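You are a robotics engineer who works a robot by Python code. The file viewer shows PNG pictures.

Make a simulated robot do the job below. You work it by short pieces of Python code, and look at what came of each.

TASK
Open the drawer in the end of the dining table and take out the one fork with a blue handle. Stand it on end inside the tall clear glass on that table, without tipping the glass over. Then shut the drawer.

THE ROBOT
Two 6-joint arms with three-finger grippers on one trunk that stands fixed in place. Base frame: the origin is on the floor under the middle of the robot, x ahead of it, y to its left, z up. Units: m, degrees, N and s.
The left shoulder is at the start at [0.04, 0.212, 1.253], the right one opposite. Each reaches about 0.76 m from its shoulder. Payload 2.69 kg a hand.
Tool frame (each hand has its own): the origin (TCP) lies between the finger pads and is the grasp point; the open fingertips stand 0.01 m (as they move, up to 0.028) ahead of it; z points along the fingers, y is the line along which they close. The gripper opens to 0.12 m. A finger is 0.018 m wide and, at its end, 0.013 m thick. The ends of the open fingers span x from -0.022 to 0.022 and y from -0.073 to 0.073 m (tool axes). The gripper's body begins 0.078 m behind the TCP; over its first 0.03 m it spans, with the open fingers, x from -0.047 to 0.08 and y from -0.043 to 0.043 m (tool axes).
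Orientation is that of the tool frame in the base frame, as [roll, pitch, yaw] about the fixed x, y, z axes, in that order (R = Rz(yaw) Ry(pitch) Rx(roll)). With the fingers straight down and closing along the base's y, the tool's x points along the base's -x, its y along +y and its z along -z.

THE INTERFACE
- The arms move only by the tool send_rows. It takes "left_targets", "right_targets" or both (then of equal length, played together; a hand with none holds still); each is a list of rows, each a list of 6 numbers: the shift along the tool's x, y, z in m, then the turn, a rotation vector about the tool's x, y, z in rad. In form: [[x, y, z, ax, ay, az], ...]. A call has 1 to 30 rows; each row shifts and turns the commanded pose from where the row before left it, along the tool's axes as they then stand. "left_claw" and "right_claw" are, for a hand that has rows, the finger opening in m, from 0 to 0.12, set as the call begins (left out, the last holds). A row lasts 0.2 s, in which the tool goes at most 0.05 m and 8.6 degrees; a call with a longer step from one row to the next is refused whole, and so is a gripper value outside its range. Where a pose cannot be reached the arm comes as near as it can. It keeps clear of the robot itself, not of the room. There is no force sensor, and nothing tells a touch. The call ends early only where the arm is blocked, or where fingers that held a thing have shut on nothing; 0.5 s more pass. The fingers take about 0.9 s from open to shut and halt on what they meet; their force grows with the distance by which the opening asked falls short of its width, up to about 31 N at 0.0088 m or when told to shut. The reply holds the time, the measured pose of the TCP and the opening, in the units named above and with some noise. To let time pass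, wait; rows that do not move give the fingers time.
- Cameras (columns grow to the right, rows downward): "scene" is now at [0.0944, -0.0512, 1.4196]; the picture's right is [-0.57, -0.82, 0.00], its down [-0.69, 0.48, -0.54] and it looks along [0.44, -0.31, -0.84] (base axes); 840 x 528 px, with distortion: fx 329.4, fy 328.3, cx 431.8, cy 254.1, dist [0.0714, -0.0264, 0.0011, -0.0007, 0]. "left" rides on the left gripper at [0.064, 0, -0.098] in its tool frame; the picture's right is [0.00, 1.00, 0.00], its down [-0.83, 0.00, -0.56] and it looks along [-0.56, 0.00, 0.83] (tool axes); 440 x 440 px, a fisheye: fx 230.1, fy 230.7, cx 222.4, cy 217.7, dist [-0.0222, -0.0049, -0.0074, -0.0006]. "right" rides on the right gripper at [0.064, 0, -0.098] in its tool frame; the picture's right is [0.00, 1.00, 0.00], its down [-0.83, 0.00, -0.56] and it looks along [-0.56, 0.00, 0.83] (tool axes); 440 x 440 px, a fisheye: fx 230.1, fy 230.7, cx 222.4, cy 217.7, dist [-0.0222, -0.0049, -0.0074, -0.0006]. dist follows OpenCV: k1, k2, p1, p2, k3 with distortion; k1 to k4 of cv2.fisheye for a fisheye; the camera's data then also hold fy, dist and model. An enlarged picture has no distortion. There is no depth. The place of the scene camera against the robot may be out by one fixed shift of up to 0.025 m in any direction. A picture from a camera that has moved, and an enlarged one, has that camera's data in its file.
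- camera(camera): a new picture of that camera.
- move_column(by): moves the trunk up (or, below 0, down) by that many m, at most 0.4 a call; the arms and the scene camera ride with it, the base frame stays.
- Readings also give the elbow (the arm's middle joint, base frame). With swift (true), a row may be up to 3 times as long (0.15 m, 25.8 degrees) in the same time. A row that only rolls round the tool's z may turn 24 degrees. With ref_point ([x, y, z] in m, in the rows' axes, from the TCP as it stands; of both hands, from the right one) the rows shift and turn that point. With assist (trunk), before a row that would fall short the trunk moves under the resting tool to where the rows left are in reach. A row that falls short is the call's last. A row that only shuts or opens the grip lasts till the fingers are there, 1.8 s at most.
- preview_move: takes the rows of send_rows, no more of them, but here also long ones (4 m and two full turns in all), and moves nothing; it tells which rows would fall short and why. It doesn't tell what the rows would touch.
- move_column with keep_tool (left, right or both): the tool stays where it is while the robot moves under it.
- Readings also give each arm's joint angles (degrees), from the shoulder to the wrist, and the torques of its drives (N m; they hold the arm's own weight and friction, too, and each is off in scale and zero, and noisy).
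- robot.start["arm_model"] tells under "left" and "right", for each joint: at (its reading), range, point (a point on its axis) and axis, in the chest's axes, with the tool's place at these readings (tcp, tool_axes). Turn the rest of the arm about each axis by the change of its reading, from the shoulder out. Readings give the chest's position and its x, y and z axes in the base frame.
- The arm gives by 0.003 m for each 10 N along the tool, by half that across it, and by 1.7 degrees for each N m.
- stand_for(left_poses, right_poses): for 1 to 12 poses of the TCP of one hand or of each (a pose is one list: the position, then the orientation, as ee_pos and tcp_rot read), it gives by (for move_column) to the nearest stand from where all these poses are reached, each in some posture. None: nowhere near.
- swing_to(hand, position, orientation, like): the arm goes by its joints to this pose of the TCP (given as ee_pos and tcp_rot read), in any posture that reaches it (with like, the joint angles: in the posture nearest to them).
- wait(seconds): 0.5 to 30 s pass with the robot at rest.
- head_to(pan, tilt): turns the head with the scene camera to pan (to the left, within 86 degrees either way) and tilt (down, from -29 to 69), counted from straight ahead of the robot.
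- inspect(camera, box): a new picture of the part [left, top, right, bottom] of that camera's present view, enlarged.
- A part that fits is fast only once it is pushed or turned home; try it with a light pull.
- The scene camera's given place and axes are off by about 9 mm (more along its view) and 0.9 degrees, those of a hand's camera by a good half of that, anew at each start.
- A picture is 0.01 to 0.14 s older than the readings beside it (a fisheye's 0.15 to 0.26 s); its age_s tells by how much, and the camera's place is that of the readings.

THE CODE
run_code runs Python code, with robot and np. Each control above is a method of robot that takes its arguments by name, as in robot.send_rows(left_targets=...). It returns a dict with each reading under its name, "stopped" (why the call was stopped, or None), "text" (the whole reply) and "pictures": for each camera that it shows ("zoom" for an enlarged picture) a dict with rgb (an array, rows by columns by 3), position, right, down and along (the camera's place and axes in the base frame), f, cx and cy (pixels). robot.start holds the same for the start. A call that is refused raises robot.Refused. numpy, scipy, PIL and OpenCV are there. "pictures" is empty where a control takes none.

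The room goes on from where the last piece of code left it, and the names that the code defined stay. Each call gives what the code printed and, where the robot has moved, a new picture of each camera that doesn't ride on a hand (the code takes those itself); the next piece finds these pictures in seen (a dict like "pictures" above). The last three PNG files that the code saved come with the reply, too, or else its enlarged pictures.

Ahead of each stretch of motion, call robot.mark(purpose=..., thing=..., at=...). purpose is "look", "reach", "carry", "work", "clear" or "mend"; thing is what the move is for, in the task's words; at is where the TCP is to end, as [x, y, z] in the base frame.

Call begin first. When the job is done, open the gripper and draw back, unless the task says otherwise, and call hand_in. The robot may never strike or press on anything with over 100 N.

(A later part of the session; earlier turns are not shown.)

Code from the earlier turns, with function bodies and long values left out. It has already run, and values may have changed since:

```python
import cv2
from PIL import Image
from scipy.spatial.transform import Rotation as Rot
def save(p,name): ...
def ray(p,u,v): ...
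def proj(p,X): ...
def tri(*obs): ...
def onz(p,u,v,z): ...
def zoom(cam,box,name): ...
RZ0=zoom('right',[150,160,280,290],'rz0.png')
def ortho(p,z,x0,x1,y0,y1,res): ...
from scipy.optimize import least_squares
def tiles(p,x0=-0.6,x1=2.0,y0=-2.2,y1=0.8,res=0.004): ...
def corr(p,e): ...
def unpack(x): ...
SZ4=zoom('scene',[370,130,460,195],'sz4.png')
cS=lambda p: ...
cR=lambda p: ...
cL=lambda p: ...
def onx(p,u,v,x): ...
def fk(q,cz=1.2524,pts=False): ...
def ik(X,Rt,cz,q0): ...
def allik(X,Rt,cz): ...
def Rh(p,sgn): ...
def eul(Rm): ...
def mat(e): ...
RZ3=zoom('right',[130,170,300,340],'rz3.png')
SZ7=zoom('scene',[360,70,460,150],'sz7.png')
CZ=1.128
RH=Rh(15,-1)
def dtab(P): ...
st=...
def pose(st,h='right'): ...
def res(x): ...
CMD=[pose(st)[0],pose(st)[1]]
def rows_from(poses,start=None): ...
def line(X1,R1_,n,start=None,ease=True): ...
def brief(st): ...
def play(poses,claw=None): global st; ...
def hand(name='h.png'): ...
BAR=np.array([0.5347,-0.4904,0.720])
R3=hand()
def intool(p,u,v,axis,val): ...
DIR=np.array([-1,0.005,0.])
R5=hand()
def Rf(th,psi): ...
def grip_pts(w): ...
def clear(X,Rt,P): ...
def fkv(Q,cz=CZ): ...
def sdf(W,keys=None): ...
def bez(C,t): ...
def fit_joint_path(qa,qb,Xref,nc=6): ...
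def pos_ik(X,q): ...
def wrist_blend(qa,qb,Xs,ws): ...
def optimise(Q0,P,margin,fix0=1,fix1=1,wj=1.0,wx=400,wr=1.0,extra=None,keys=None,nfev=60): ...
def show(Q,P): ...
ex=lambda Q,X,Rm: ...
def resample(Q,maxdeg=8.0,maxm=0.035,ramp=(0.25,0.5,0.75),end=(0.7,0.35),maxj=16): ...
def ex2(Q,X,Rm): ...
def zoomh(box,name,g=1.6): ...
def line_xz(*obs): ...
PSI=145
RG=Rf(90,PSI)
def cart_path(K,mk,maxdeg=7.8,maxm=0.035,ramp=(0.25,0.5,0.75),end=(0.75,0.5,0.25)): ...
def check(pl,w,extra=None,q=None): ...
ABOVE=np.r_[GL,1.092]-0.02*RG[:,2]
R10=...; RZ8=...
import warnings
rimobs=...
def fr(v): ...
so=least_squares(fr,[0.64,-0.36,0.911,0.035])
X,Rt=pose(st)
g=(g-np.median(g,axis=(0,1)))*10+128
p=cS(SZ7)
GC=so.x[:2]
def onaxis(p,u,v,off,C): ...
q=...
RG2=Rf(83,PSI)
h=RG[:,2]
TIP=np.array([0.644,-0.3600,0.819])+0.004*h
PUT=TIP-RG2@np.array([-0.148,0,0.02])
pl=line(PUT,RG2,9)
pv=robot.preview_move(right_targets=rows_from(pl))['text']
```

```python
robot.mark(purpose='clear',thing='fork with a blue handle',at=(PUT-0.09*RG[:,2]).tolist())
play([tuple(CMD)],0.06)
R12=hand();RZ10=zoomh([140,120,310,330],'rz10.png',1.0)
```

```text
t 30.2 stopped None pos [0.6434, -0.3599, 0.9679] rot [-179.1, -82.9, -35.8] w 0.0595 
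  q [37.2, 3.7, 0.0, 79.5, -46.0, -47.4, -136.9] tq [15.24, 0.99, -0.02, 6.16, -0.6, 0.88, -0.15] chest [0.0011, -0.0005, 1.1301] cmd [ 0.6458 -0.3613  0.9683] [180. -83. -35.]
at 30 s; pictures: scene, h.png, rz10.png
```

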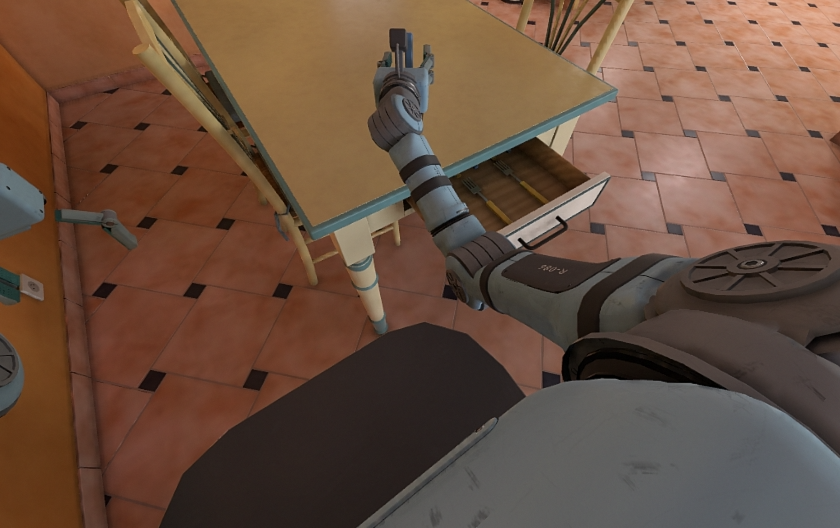

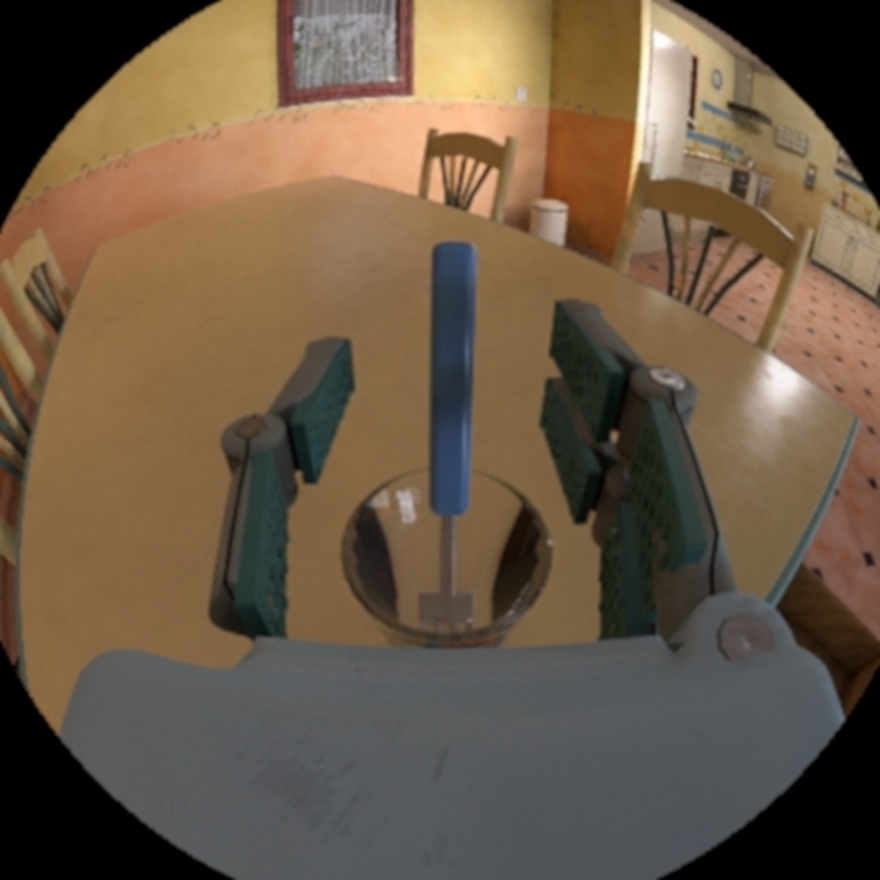

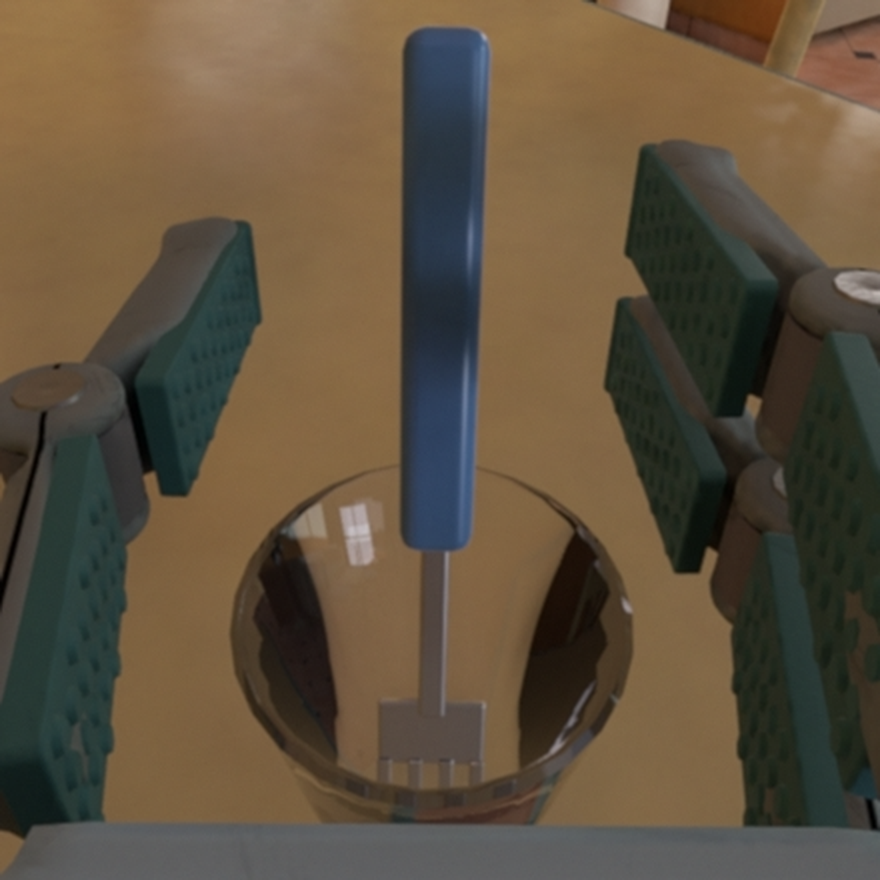

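```python
CZ=1.129
RP=RH@Rot.from_euler('z',-60,degrees=True).as_matrix()
BARO=BAR+0.2335*DIR;TOUCH=BARO-0.0325*RH[:,2];PP=TOUCH+0.022*DIR
qa,e=ik(CMD[0],CMD[1],CZ,st['right_joint angles'])
BACK=PUT-0.075*RG[:,2]+[0,0,0.003]
q1,e=ik(BACK,Rf(83,PSI+3),CZ,qa)
qb,e=ik(PP,RP,CZ,[-49,50,0,80,41,40,-139]);print(q1,qb,e)
n=18;tt=np.linspace(0,1,n+1)
Xref=bez(np.array([BACK,[0.48,-0.30,0.97],[0.32,-0.38,0.93],[0.215,-0.46,0.80],PP]),tt)
Q0=np.linspace(q1,qb,n+1)
GP=np.vstack([grip_pts(0.02),[[a,b,c] for a,b in((-.05,0),(.05,0),(0,.05),(0,-.05)) for c in(-.18,-.22)]])
mg=np.full((n+1,1),0.04);mg[-4:,0]=[0.033,0.026,0.02,0];mg[:2]=0.02
ex=lambda Q,X,Rm:(X-Xref)*[900,500,900]
Q=optimise(Q0,GP,mg*0-1,1,1,extra=lambda *a:ex(*a)*3,wr=3,wj=0.7)
Q=optimise(Q,GP,mg,1,1,extra=ex,wr=3,wj=0.7)
QB=resample(Q,ramp=(0.35,0.7),end=(0.7,0.35),maxj=13);DOWN=show(QB,GP);DOWN[-1]=(PP,RP)
RET=line(BACK,Rf(83,PSI+3),4)
SHUT=BAR-0.0325*RH[:,2]
PUSH=line(SHUT,RP,15,start=(PP,RP));check(PUSH,0.0,q=qb)
print(len(DOWN),robot.preview_move(right_targets=rows_from(RET[-1:]+DOWN+PUSH[6::8]))['text'])
```

```text
[  25.5706   -1.9933    0.      101.343   -42.8375  -52.8974 -148.3899] [ -49.835    50.8874    0.       81.1575   42.5836   40.9076 -139.5073] 4.4506003775385954e-14
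[  26.   -2.  101.  -43.  -53. -148.] [ 0.584 -0.318  0.97 ] [ 0.84 -0.53 -0.12] ('glass', 0.033)
[  24.   -0.  103.  -39.  -51. -149.] [ 0.581 -0.318  0.969] [ 0.86 -0.49 -0.11] ('glass', 0.032)
[  20.    3.  107.  -32.  -48. -150.] [ 0.573 -0.318  0.967] [ 0.9  -0.42 -0.08] ('glass', 0.032)
[  15.    9.  111.  -22.  -43. -150.] [ 0.561 -0.317  0.965] [ 0.95 -0.31 -0.04] ('glass', 0.035)
[  10.   16.  113.  -13.  -37. -150.] [ 0.549 -0.316  0.962] [ 0.98 -0.19  0.  ] ('glass', 0.042)
[   6.   24.  114.   -4.  -29. -148.] [ 0.535 -0.316  0.959] [ 1.   -0.06  0.03] ('glass', 0.05)
[   1.   32.  114.    5.  -20. -147.] [ 0.519 -0.316  0.956] [1.   0.06 0.06] ('glass', 0.06)
[  -4.   39.  112.   13.   -9. -148.] [ 0.501 -0.318  0.952] [0.98 0.18 0.08] ('glass', 0.074)
[ -10.   46.  110.   22.    3. -149.] [ 0.479 -0.323  0.946] [0.96 0.27 0.11] ('glass', 0.093)
[ -17.   53.  109.   29.   14. -152.] [ 0.453 -0.332  0.94 ] [0.93 0.33 0.14] ('front', 0.084)
[ -25.   58.  107.   36.   25. -155.] [ 0.426 -0.342  0.931] [0.92 0.37 0.16] ('front', 0.074)
[ -33.   62.  105.   42.   35. -157.] [ 0.398 -0.355  0.921] [0.91 0.38 0.17] ('front', 0.065)
[ -40.   65.  104.   45.   44. -158.] [ 0.371 -0.368  0.908] [0.91 0.37 0.17] ('front', 0.057)
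[ -47.   66.  102.   48.   51. -159.] [ 0.345 -0.383  0.893] [0.92 0.35 0.16] ('front', 0.057)
[ -52.   66.  100.   49.   55. -158.] [ 0.321 -0.398  0.876] [0.94 0.31 0.13] ('front', 0.073)
[ -56.   64.   97.   49.   58. -156.] [ 0.298 -0.413  0.856] [0.96 0.27 0.09] ('front', 0.062)
[ -58.   62.   94.   49.   58. -154.] [ 0.278 -0.429  0.835] [0.97 0.23 0.04] ('front', 0.045)
[ -58.   59.   91.   48.   56. -151.] [ 0.261 -0.444  0.811] [ 0.98  0.17 -0.02] ('front', 0.044)
[ -57.   56.   88.   46.   53. -147.] [ 0.25  -0.46   0.785] [ 0.99  0.12 -0.09] ('handle', 0.034)
[ -54.   53.   85.   45.   48. -143.] [ 0.246 -0.474  0.757] [ 0.98  0.06 -0.17] ('handle', 0.027)
[ -51.   52.   82.   43.   43. -141.] [ 0.247 -0.484  0.737] [ 0.97  0.02 -0.23] ('handle', 0.023)
[ -50.   51.   81.   43.   41. -140.] [ 0.248 -0.489  0.727] [ 0.97  0.   -0.26] ('handle', 0.019)
[2.5 5.1 7.3 7.4 7.5 7.4 6.9 5.9 4.5 3.1 2.2 2.  2.5 3.2 3.9 4.6 5.2 5.7
 6.1 4.4 2.2] [0.004 0.008 0.012 0.013 0.014 0.016 0.019 0.024 0.028 0.03  0.032 0.033
 0.033 0.034 0.033 0.033 0.033 0.032 0.032 0.022 0.011]
[ 0.256 -0.489  0.728] [ -48.   51.   81.   42.   40. -139.] 0.0 ('handle', 0.012) 
[ 0.268 -0.489  0.728] [ -46.   51.   81.   41.   38. -139.] 0.0 ('handle', 0.001) 
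[ 0.283 -0.489  0.728] [ -44.   51.   81.   40.   35. -138.] 0.0 ('handle', 0.0) 
[ 0.301 -0.489  0.728] [ -40.   50.   80.   38.   32. -136.] 0.0 ('front', 0.0) 
[ 0.321 -0.489  0.728] [ -36.   49.   79.   34.   29. -133.] 0.0 ('front', 0.0) 
[ 0.342 -0.49   0.728] [ -31.   48.   78.   28.   26. -129.] 0.0 ('front', 0.0) 
[ 0.364 -0.49   0.728] [ -26.   47.   76.   21.   24. -123.] 0.0 ('front', 0.0) 
[ 0.387 -0.49   0.728] [ -21.   45.   73.   12.   22. -115.] 0.0 ('front', 0.0) 
[ 0.409 -0.49   0.728] [ -15.   44.   70.    1.   20. -107.] 0.0 ('front', 0.0) 
[ 0.43  -0.49   0.728] [-10.  42.  66.  -9.  20. -99.] 0.0 ('front', 0.0) 
[ 0.45  -0.49   0.728] [ -5.  41.  63. -19.  21. -93.] 0.0 ('front', 0.0) 
[ 0.468 -0.49   0.728] [ -0.  39.  59. -26.  22. -88.] 0.0 ('front', 0.0) 
[ 0.483 -0.49   0.728] [  4.  38.  55. -30.  23. -85.] 0.0 ('front', 0.0) 
[ 0.495 -0.49   0.728] [  7.  37.  51. -34.  24. -84.] 0.0 ('front', 0.0) 
[ 0.503 -0.49   0.728] [ 10.  36.  48. -35.  25. -84.] 0.0 ('front', 0.0) 
15 elbow [ 0.1076 -0.3847  0.9005]
21 every row is in reach
at 30 s; pictures: scene
```

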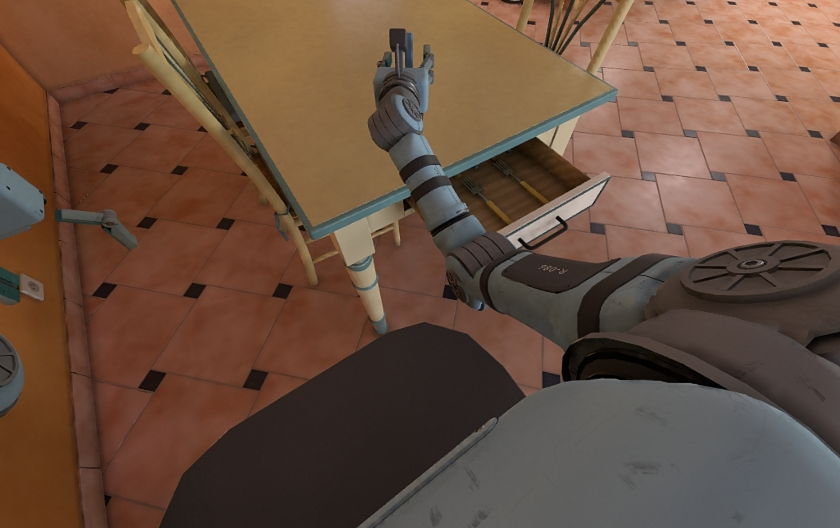

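```python
Xref=bez(np.array([BACK,[0.49,-0.32,0.965],[0.33,-0.44,0.92],[0.215,-0.485,0.80],PP]),tt)
ex=lambda Q,X,Rm:np.r_[((X-Xref)*[900,450,900]).ravel(),np.maximum(Rm[:,1,2]-0.03,0)*150,np.maximum(Rm[:,2,2]-0.02,0)*80]
Q=optimise(Q,GP,mg,1,1,extra=ex,wr=3.5,wj=0.7)
QB=resample(Q,ramp=(0.35,0.7),end=(0.7,0.35),maxj=13);DOWN=show(QB,GP);DOWN[-1]=(PP,RP)
print(len(DOWN),robot.preview_move(right_targets=rows_from(RET[-1:]+DOWN+PUSH[6::8]))['text'])
robot.mark(purpose='clear',thing='fork with a blue handle',at=BACK.tolist())
play(RET);R13=hand()
```

```text
[  26.   -2.  101.  -43.  -53. -148.] [ 0.584 -0.318  0.97 ] [ 0.84 -0.53 -0.12] ('glass', 0.033)
[  24.   -0.  103.  -39.  -52. -149.] [ 0.581 -0.319  0.969] [ 0.86 -0.49 -0.11] ('glass', 0.032)
[  21.    4.  107.  -31.  -49. -150.] [ 0.575 -0.321  0.967] [ 0.9  -0.42 -0.09] ('glass', 0.031)
[  16.   11.  110.  -21.  -44. -149.] [ 0.564 -0.324  0.965] [ 0.95 -0.31 -0.05] ('glass', 0.033)
[  11.   19.  112.  -10.  -38. -147.] [ 0.553 -0.326  0.962] [ 0.98 -0.19 -0.02] ('glass', 0.037)
[   7.   27.  112.   -0.  -29. -145.] [ 0.542 -0.33   0.958] [ 1.   -0.06  0.01] ('glass', 0.042)
[   2.   35.  109.    9.  -18. -145.] [ 0.53  -0.336  0.951] [1.   0.06 0.04] ('glass', 0.049)
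[  -3.   41.  106.   21.   -6. -148.] [ 0.513 -0.345  0.943] [0.99 0.15 0.07] ('glass', 0.061)
[  -9.   47.  104.   33.    6. -153.] [ 0.489 -0.358  0.935] [0.97 0.2  0.11] ('front', 0.08)
[ -16.   51.  104.   44.   16. -159.] [ 0.462 -0.371  0.927] [0.97 0.21 0.14] ('front', 0.066)
[ -25.   55.  104.   53.   26. -163.] [ 0.433 -0.386  0.918] [0.97 0.19 0.16] ('front', 0.057)
[ -33.   59.  105.   60.   35. -166.] [ 0.404 -0.399  0.908] [0.97 0.16 0.17] ('front', 0.052)
[ -41.   62.  105.   64.   43. -167.] [ 0.375 -0.413  0.896] [0.98 0.12 0.16] ('front', 0.046)
[ -48.   64.  104.   67.   50. -166.] [ 0.347 -0.426  0.882] [0.99 0.09 0.13] ('front', 0.059)
[ -54.   64.  103.   68.   54. -165.] [ 0.32  -0.438  0.865] [0.99 0.06 0.09] ('front', 0.066)
[ -58.   63.  100.   66.   56. -162.] [ 0.294 -0.45   0.845] [1.   0.04 0.04] ('front', 0.048)
[ -60.   61.   97.   63.   56. -158.] [ 0.272 -0.462  0.821] [ 1.    0.02 -0.02] ('front', 0.04)
[ -59.   58.   92.   58.   53. -153.] [ 0.254 -0.473  0.794] [ 1.    0.01 -0.09] ('handle', 0.039)
[ -55.   54.   87.   51.   48. -147.] [ 0.246 -0.482  0.762] [ 0.99  0.01 -0.17] ('handle', 0.027)
[ -52.   52.   83.   46.   43. -142.] [ 0.247 -0.487  0.739] [ 0.97  0.   -0.23] ('handle', 0.023)
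[ -50.   51.   81.   43.   41. -140.] [ 0.248 -0.489  0.727] [ 0.97  0.   -0.26] ('handle', 0.019)
[2.5 5.1 7.4 7.5 7.6 7.2 6.2 4.5 3.3 3.  3.  2.9 2.9 3.  3.2 3.6 4.2 4.8
 3.5 1.8] [0.003 0.007 0.011 0.012 0.012 0.015 0.021 0.028 0.031 0.033 0.034 0.034
 0.034 0.034 0.035 0.034 0.034 0.034 0.024 0.012]
20 every row is in reach
t 31.4 stopped None pos [0.5833, -0.3177, 0.9727] rot [-178.9, -82.7, -32.7] w 0.0595 
  q [25.5, -2.0, 0.0, 102.2, -41.9, -53.7, -149.3] tq [12.88, 0.17, -0.05, 5.27, -0.58, 1.17, -0.08] chest [0.0014, -0.0008, 1.1301] cmd [ 0.5844 -0.3182  0.9713] [180. -83. -32.]
at 31 s; pictures: scene, h.png
```

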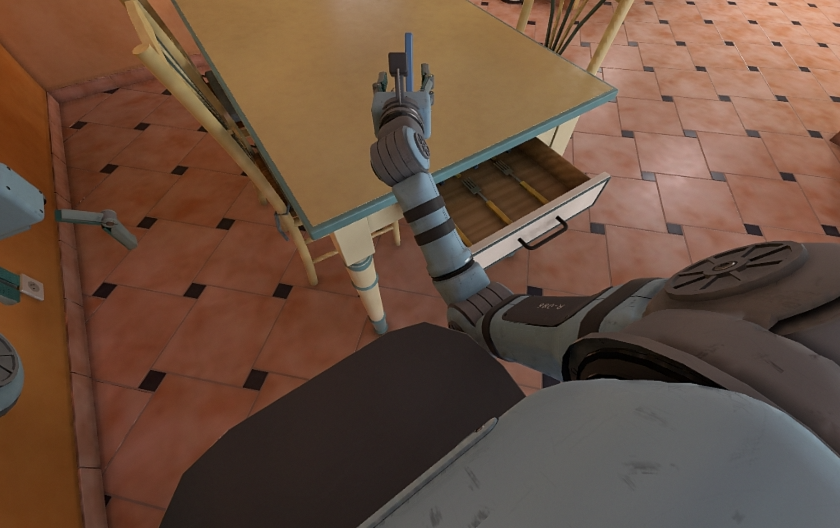

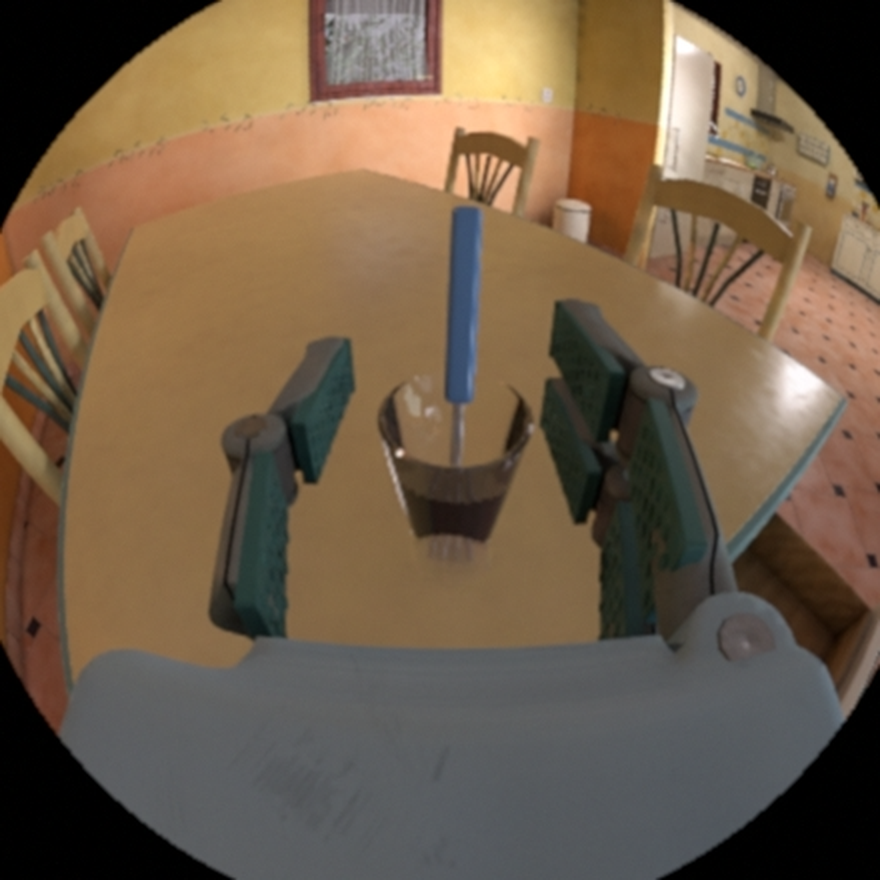

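```python
QC=QB.copy();u=np.linspace(0,1,len(QC));QC[:,6]+=8*np.exp(-((u-0.62)/0.2)**2)*np.sin(np.pi*u)
Xs,Rs=fkv(QC,1.128);DOWN=[(X,Rot.from_matrix(R_).as_matrix()) for X,R_ in zip(Xs[1:],Rs[1:])];DOWN[-1]=(PP,RP)
print([clear(X,R_,GP)[1] for X,R_ in DOWN])
pv=robot.preview_move(right_targets=rows_from(DOWN+PUSH[6::8]))['text'];print(pv)
if pv.startswith('every'):
    robot.mark(purpose='reach',thing='drawer handle',at=TOUCH.tolist())
    play(DOWN,0.0);R14=hand();SZ18=zoom('scene',[490,180,630,280],'sz18.png')
```

```text
[0.032, 0.031, 0.033, 0.037, 0.042, 0.048, 0.061, 0.079, 0.065, 0.056, 0.05, 0.045, 0.059, 0.066, 0.047, 0.04, 0.039, 0.027, 0.023, 0.02]
every row is in reach
t 36.0 stopped None pos [0.2445, -0.4894, 0.7272] rot [-118.0, -56.7, -65.7] w 0.0001 
  q [-50.2, 51.0, 0.0, 80.7, 42.0, 41.7, -138.8] tq [-1.48, 6.86, -0.12, 1.98, 0.29, 1.24, -0.1] chest [0.0014, -0.001, 1.1302] cmd [ 0.2478 -0.4891  0.7284] [-118.2  -56.8  -65.9]
at 36 s; pictures: scene, h.png, sz18.png
```

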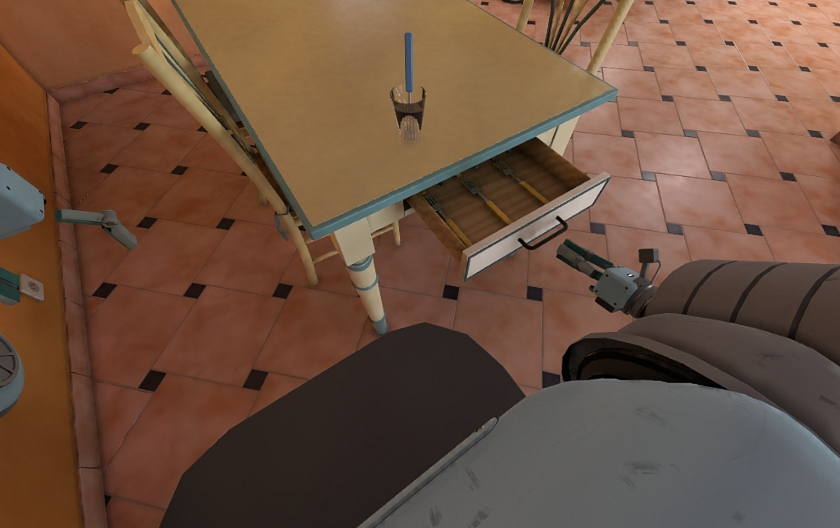

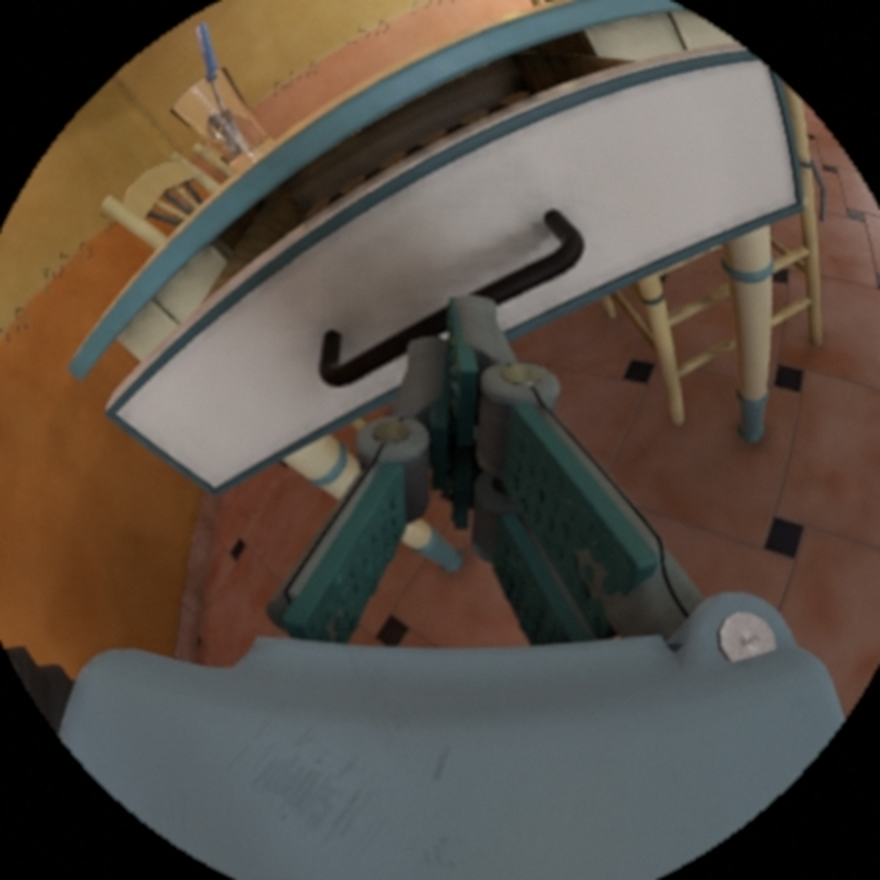

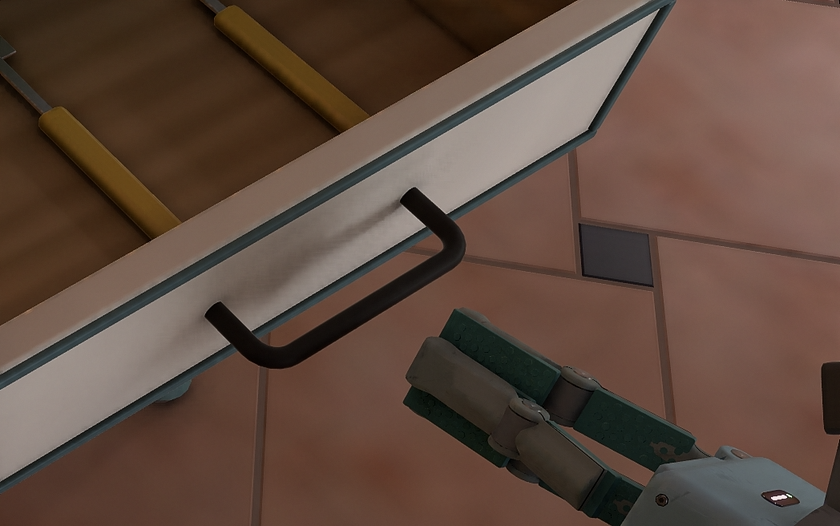

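```python
h1=tri((cS(SZ18),271,366),(cR(R14),330/2,381/2));h2=tri((cS(SZ18),463,248),(cR(R14),580/2,249/2));print(h1,h2)
X,Rt=pose(st);tip=X+0.028*Rt[:,2];print('tip',tip)
if abs(tip[2]-(h1[0][2]+h2[0][2])/2)<0.005:
    END=SHUT+np.array([0.002,0,0.0005])
    v=np.array([7,10,11,13,17,21,23,23,23,23,22,19,16,12,9,6,3.]);u=np.cumsum(v)/v.sum()
    pl=[(PP+a*(END-PP),RP) for a in u]
    robot.mark(purpose='work',thing='drawer',at=END.tolist())
    play(pl);R15=hand();SZ19=zoom('scene',[440,140,530,197],'sz19.png');SZ20=zoom('scene',[370,150,470,225],'sz20.png')
```

```text
(array([ 0.3031, -0.4372,  0.7167]), [0.0011, 0.0011]) (array([ 0.3034, -0.5451,  0.7167]), [0.0008, 0.0008])
tip [ 0.2716 -0.4892  0.72  ]
t 39.8 stopped None pos [0.502, -0.4899, 0.7298] rot [-118.4, -56.7, -65.3] w 0.0001 
  q [9.4, 36.5, 0.0, 49.4, -36.5, 25.0, -82.2] tq [8.79, 8.76, -0.02, 4.77, 0.77, 0.34, -0.11] chest [0.0012, -0.0008, 1.1301] cmd [ 0.5053 -0.4904  0.7289] [-118.2  -56.8  -65.9]
at 40 s; pictures: scene, h.png, sz19.png, sz20.png
```

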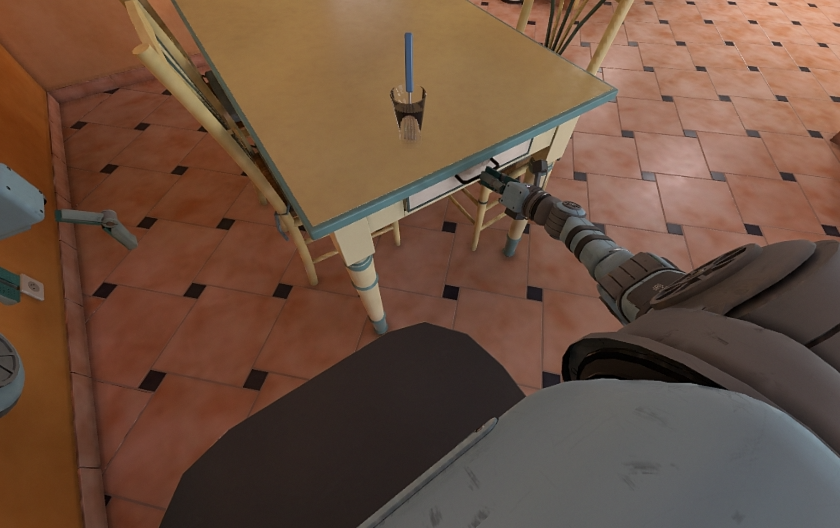

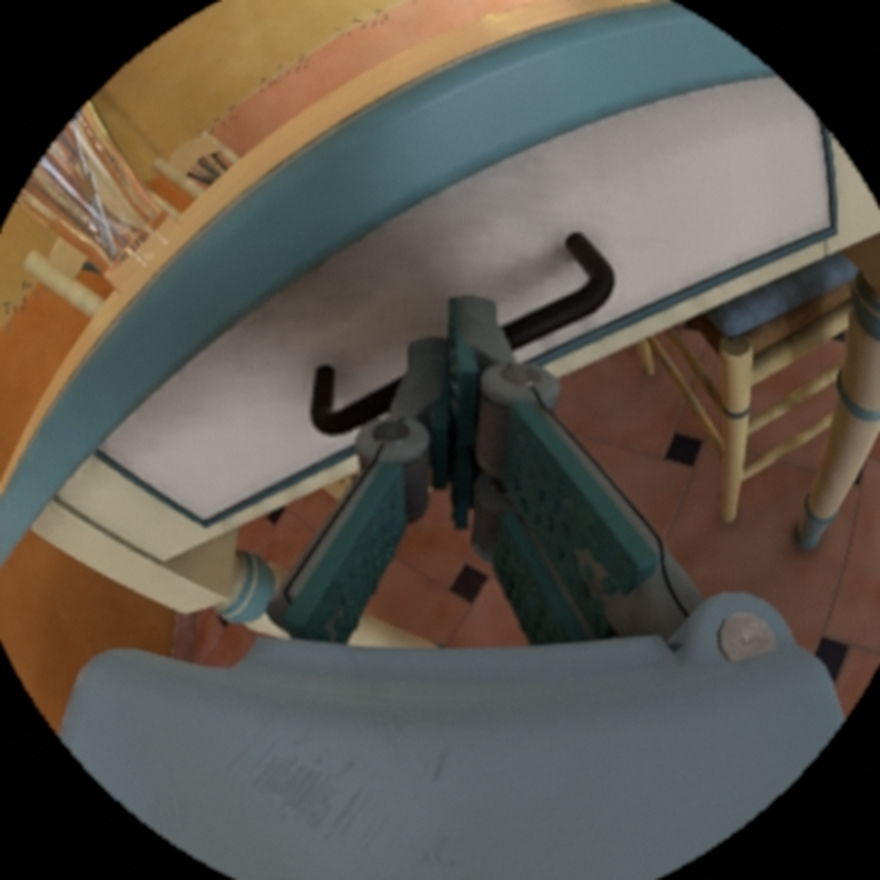

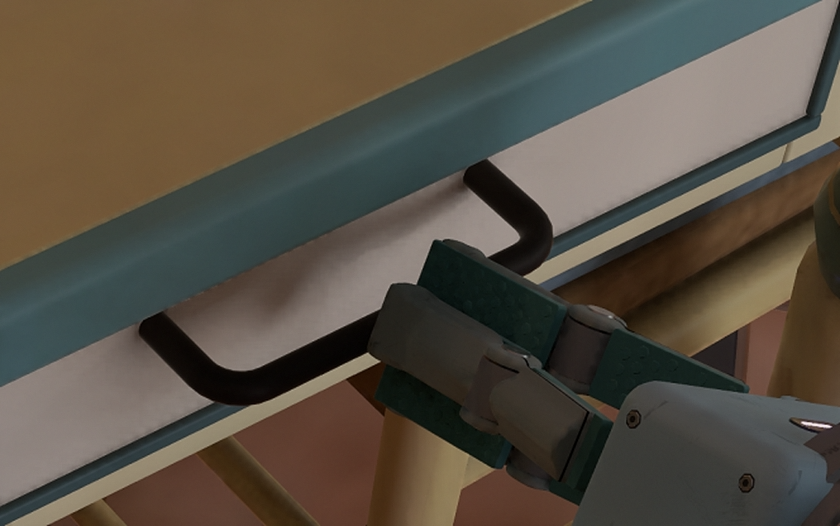

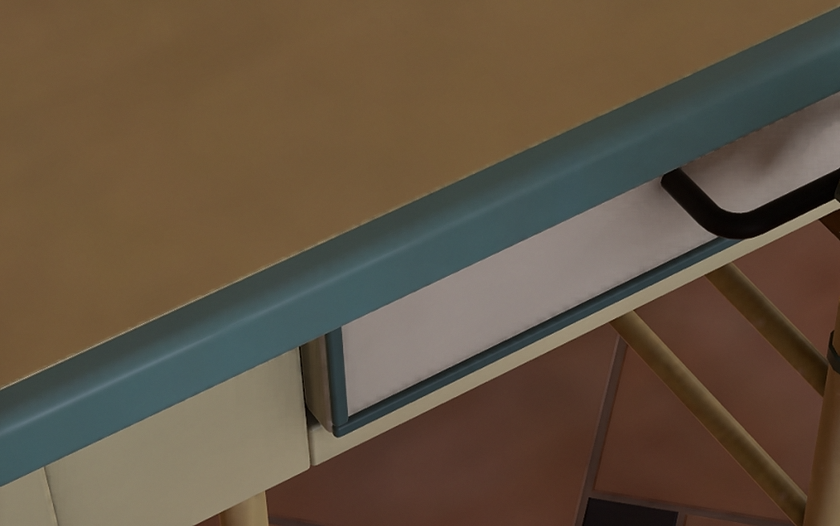

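```python
END2=END+np.array([0.0052,0,0])
robot.mark(purpose='work',thing='drawer',at=END2.tolist())
play(line(END2,RP,2));SZ21=zoom('scene',[440,140,530,197],'sz21.png')
```

```text
t 40.4 stopped None pos [0.5069, -0.4897, 0.7283] rot [-118.5, -56.7, -65.2] w 0.0001 
  q [10.8, 36.1, 0.0, 47.8, -37.7, 25.7, -82.0] tq [11.78, 9.01, -0.09, 5.26, 0.89, 0.28, -0.08] chest [-0.0012, 0.0009, 1.1278] cmd [ 0.5105 -0.4904  0.7289] [-118.2  -56.8  -65.9]
at 40 s; pictures: scene, sz21.png
```

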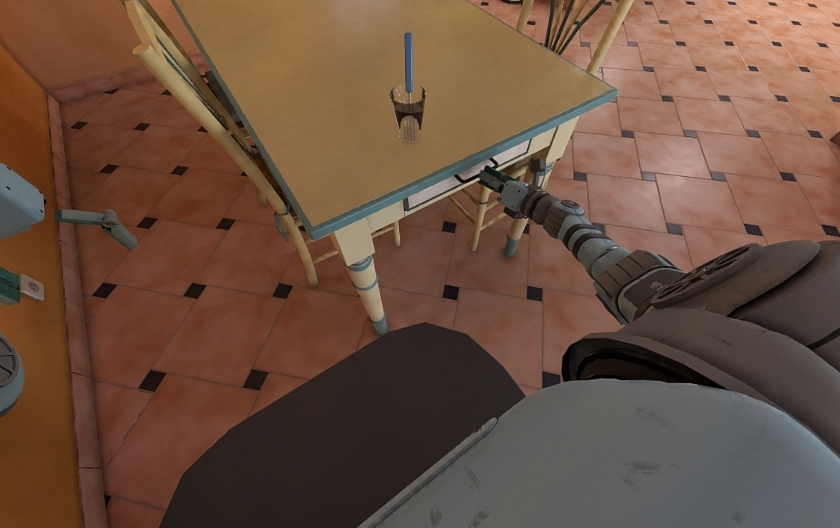

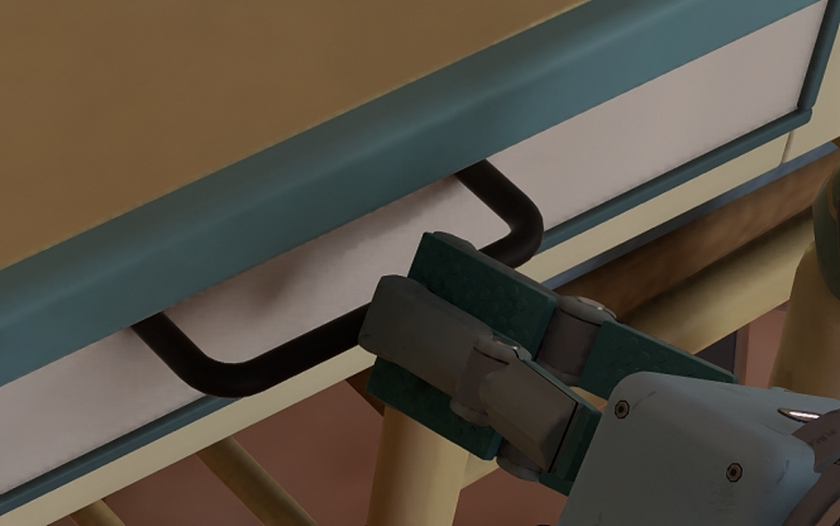

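```python
OUT=END2-0.13*RH[:,2]
robot.mark(purpose='clear',thing='drawer',at=OUT.tolist())
v=np.array([18,28,30,27,18,9.]);u=np.cumsum(v)/v.sum()
play([(END2+a*(OUT-END2),RP) for a in u],0.12)
SZ22=zoom('scene',[440,140,530,197],'sz22.png');SZ23=zoom('scene',[320,20,520,150],'sz23.png');R16=hand()
```

```text
t 42.2 stopped None pos [0.3845, -0.4911, 0.762] rot [-118.3, -56.4, -65.7] w 0.1196 
  q [-28.3, 53.2, 0.0, 83.1, 35.4, 18.1, -131.3] tq [3.54, 8.78, -0.17, 2.61, 0.14, 1.26, -0.1] chest [0.0007, 0.0, 1.1285] cmd [ 0.3849 -0.4904  0.7626] [-118.2  -56.8  -65.9]
at 42 s; pictures: scene, sz22.png, sz23.png, h.png
```

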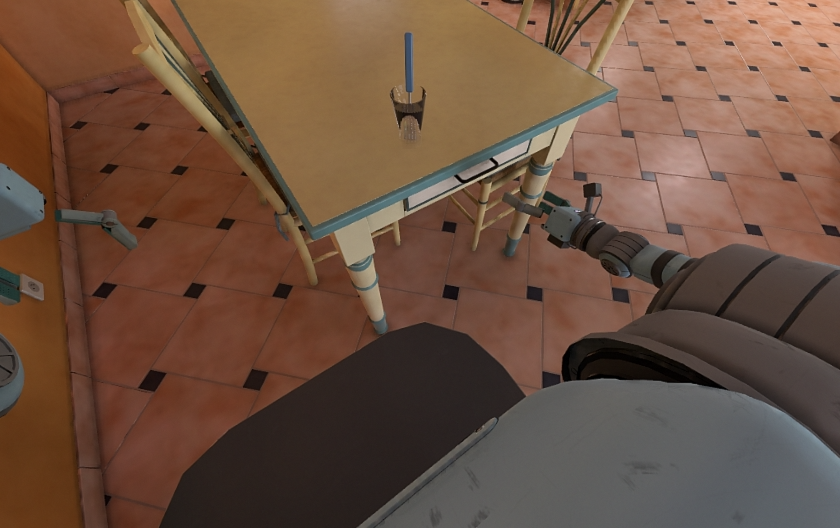

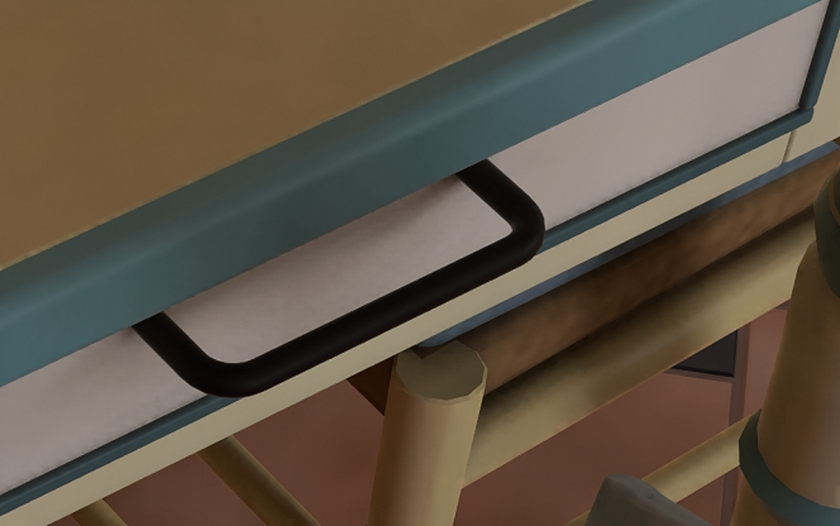

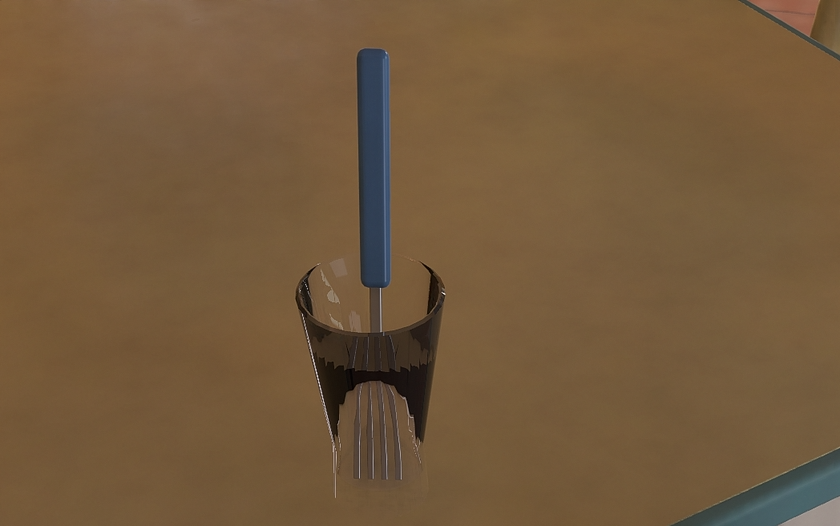

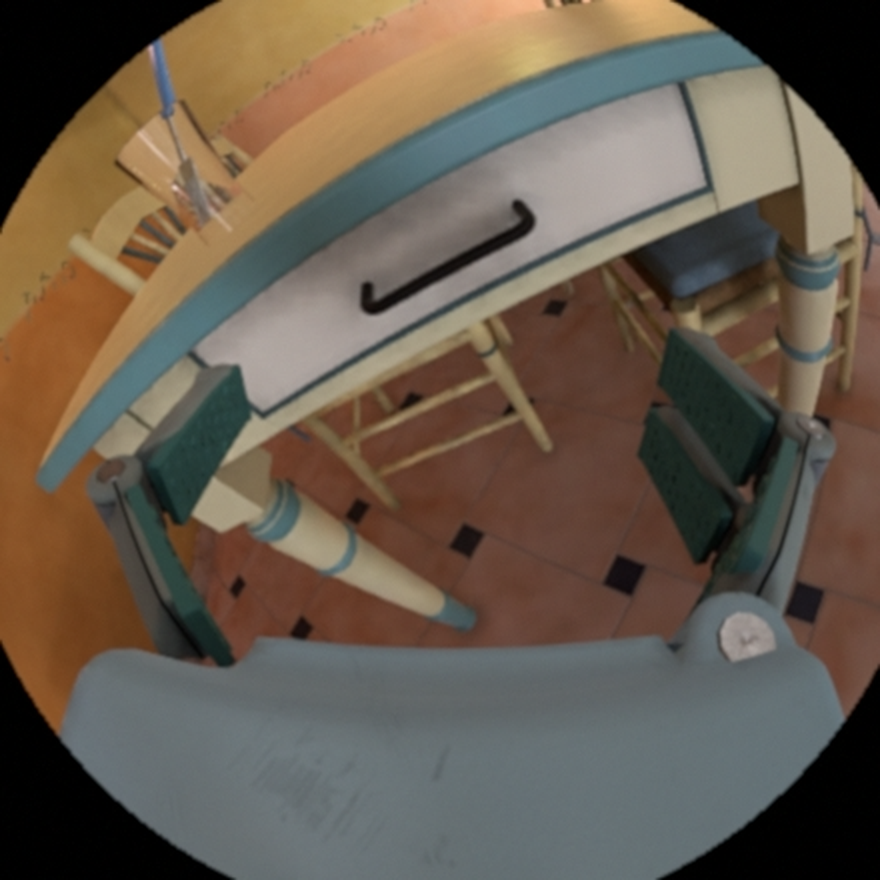

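Request:
hand_in()

```text
Handed in.
```

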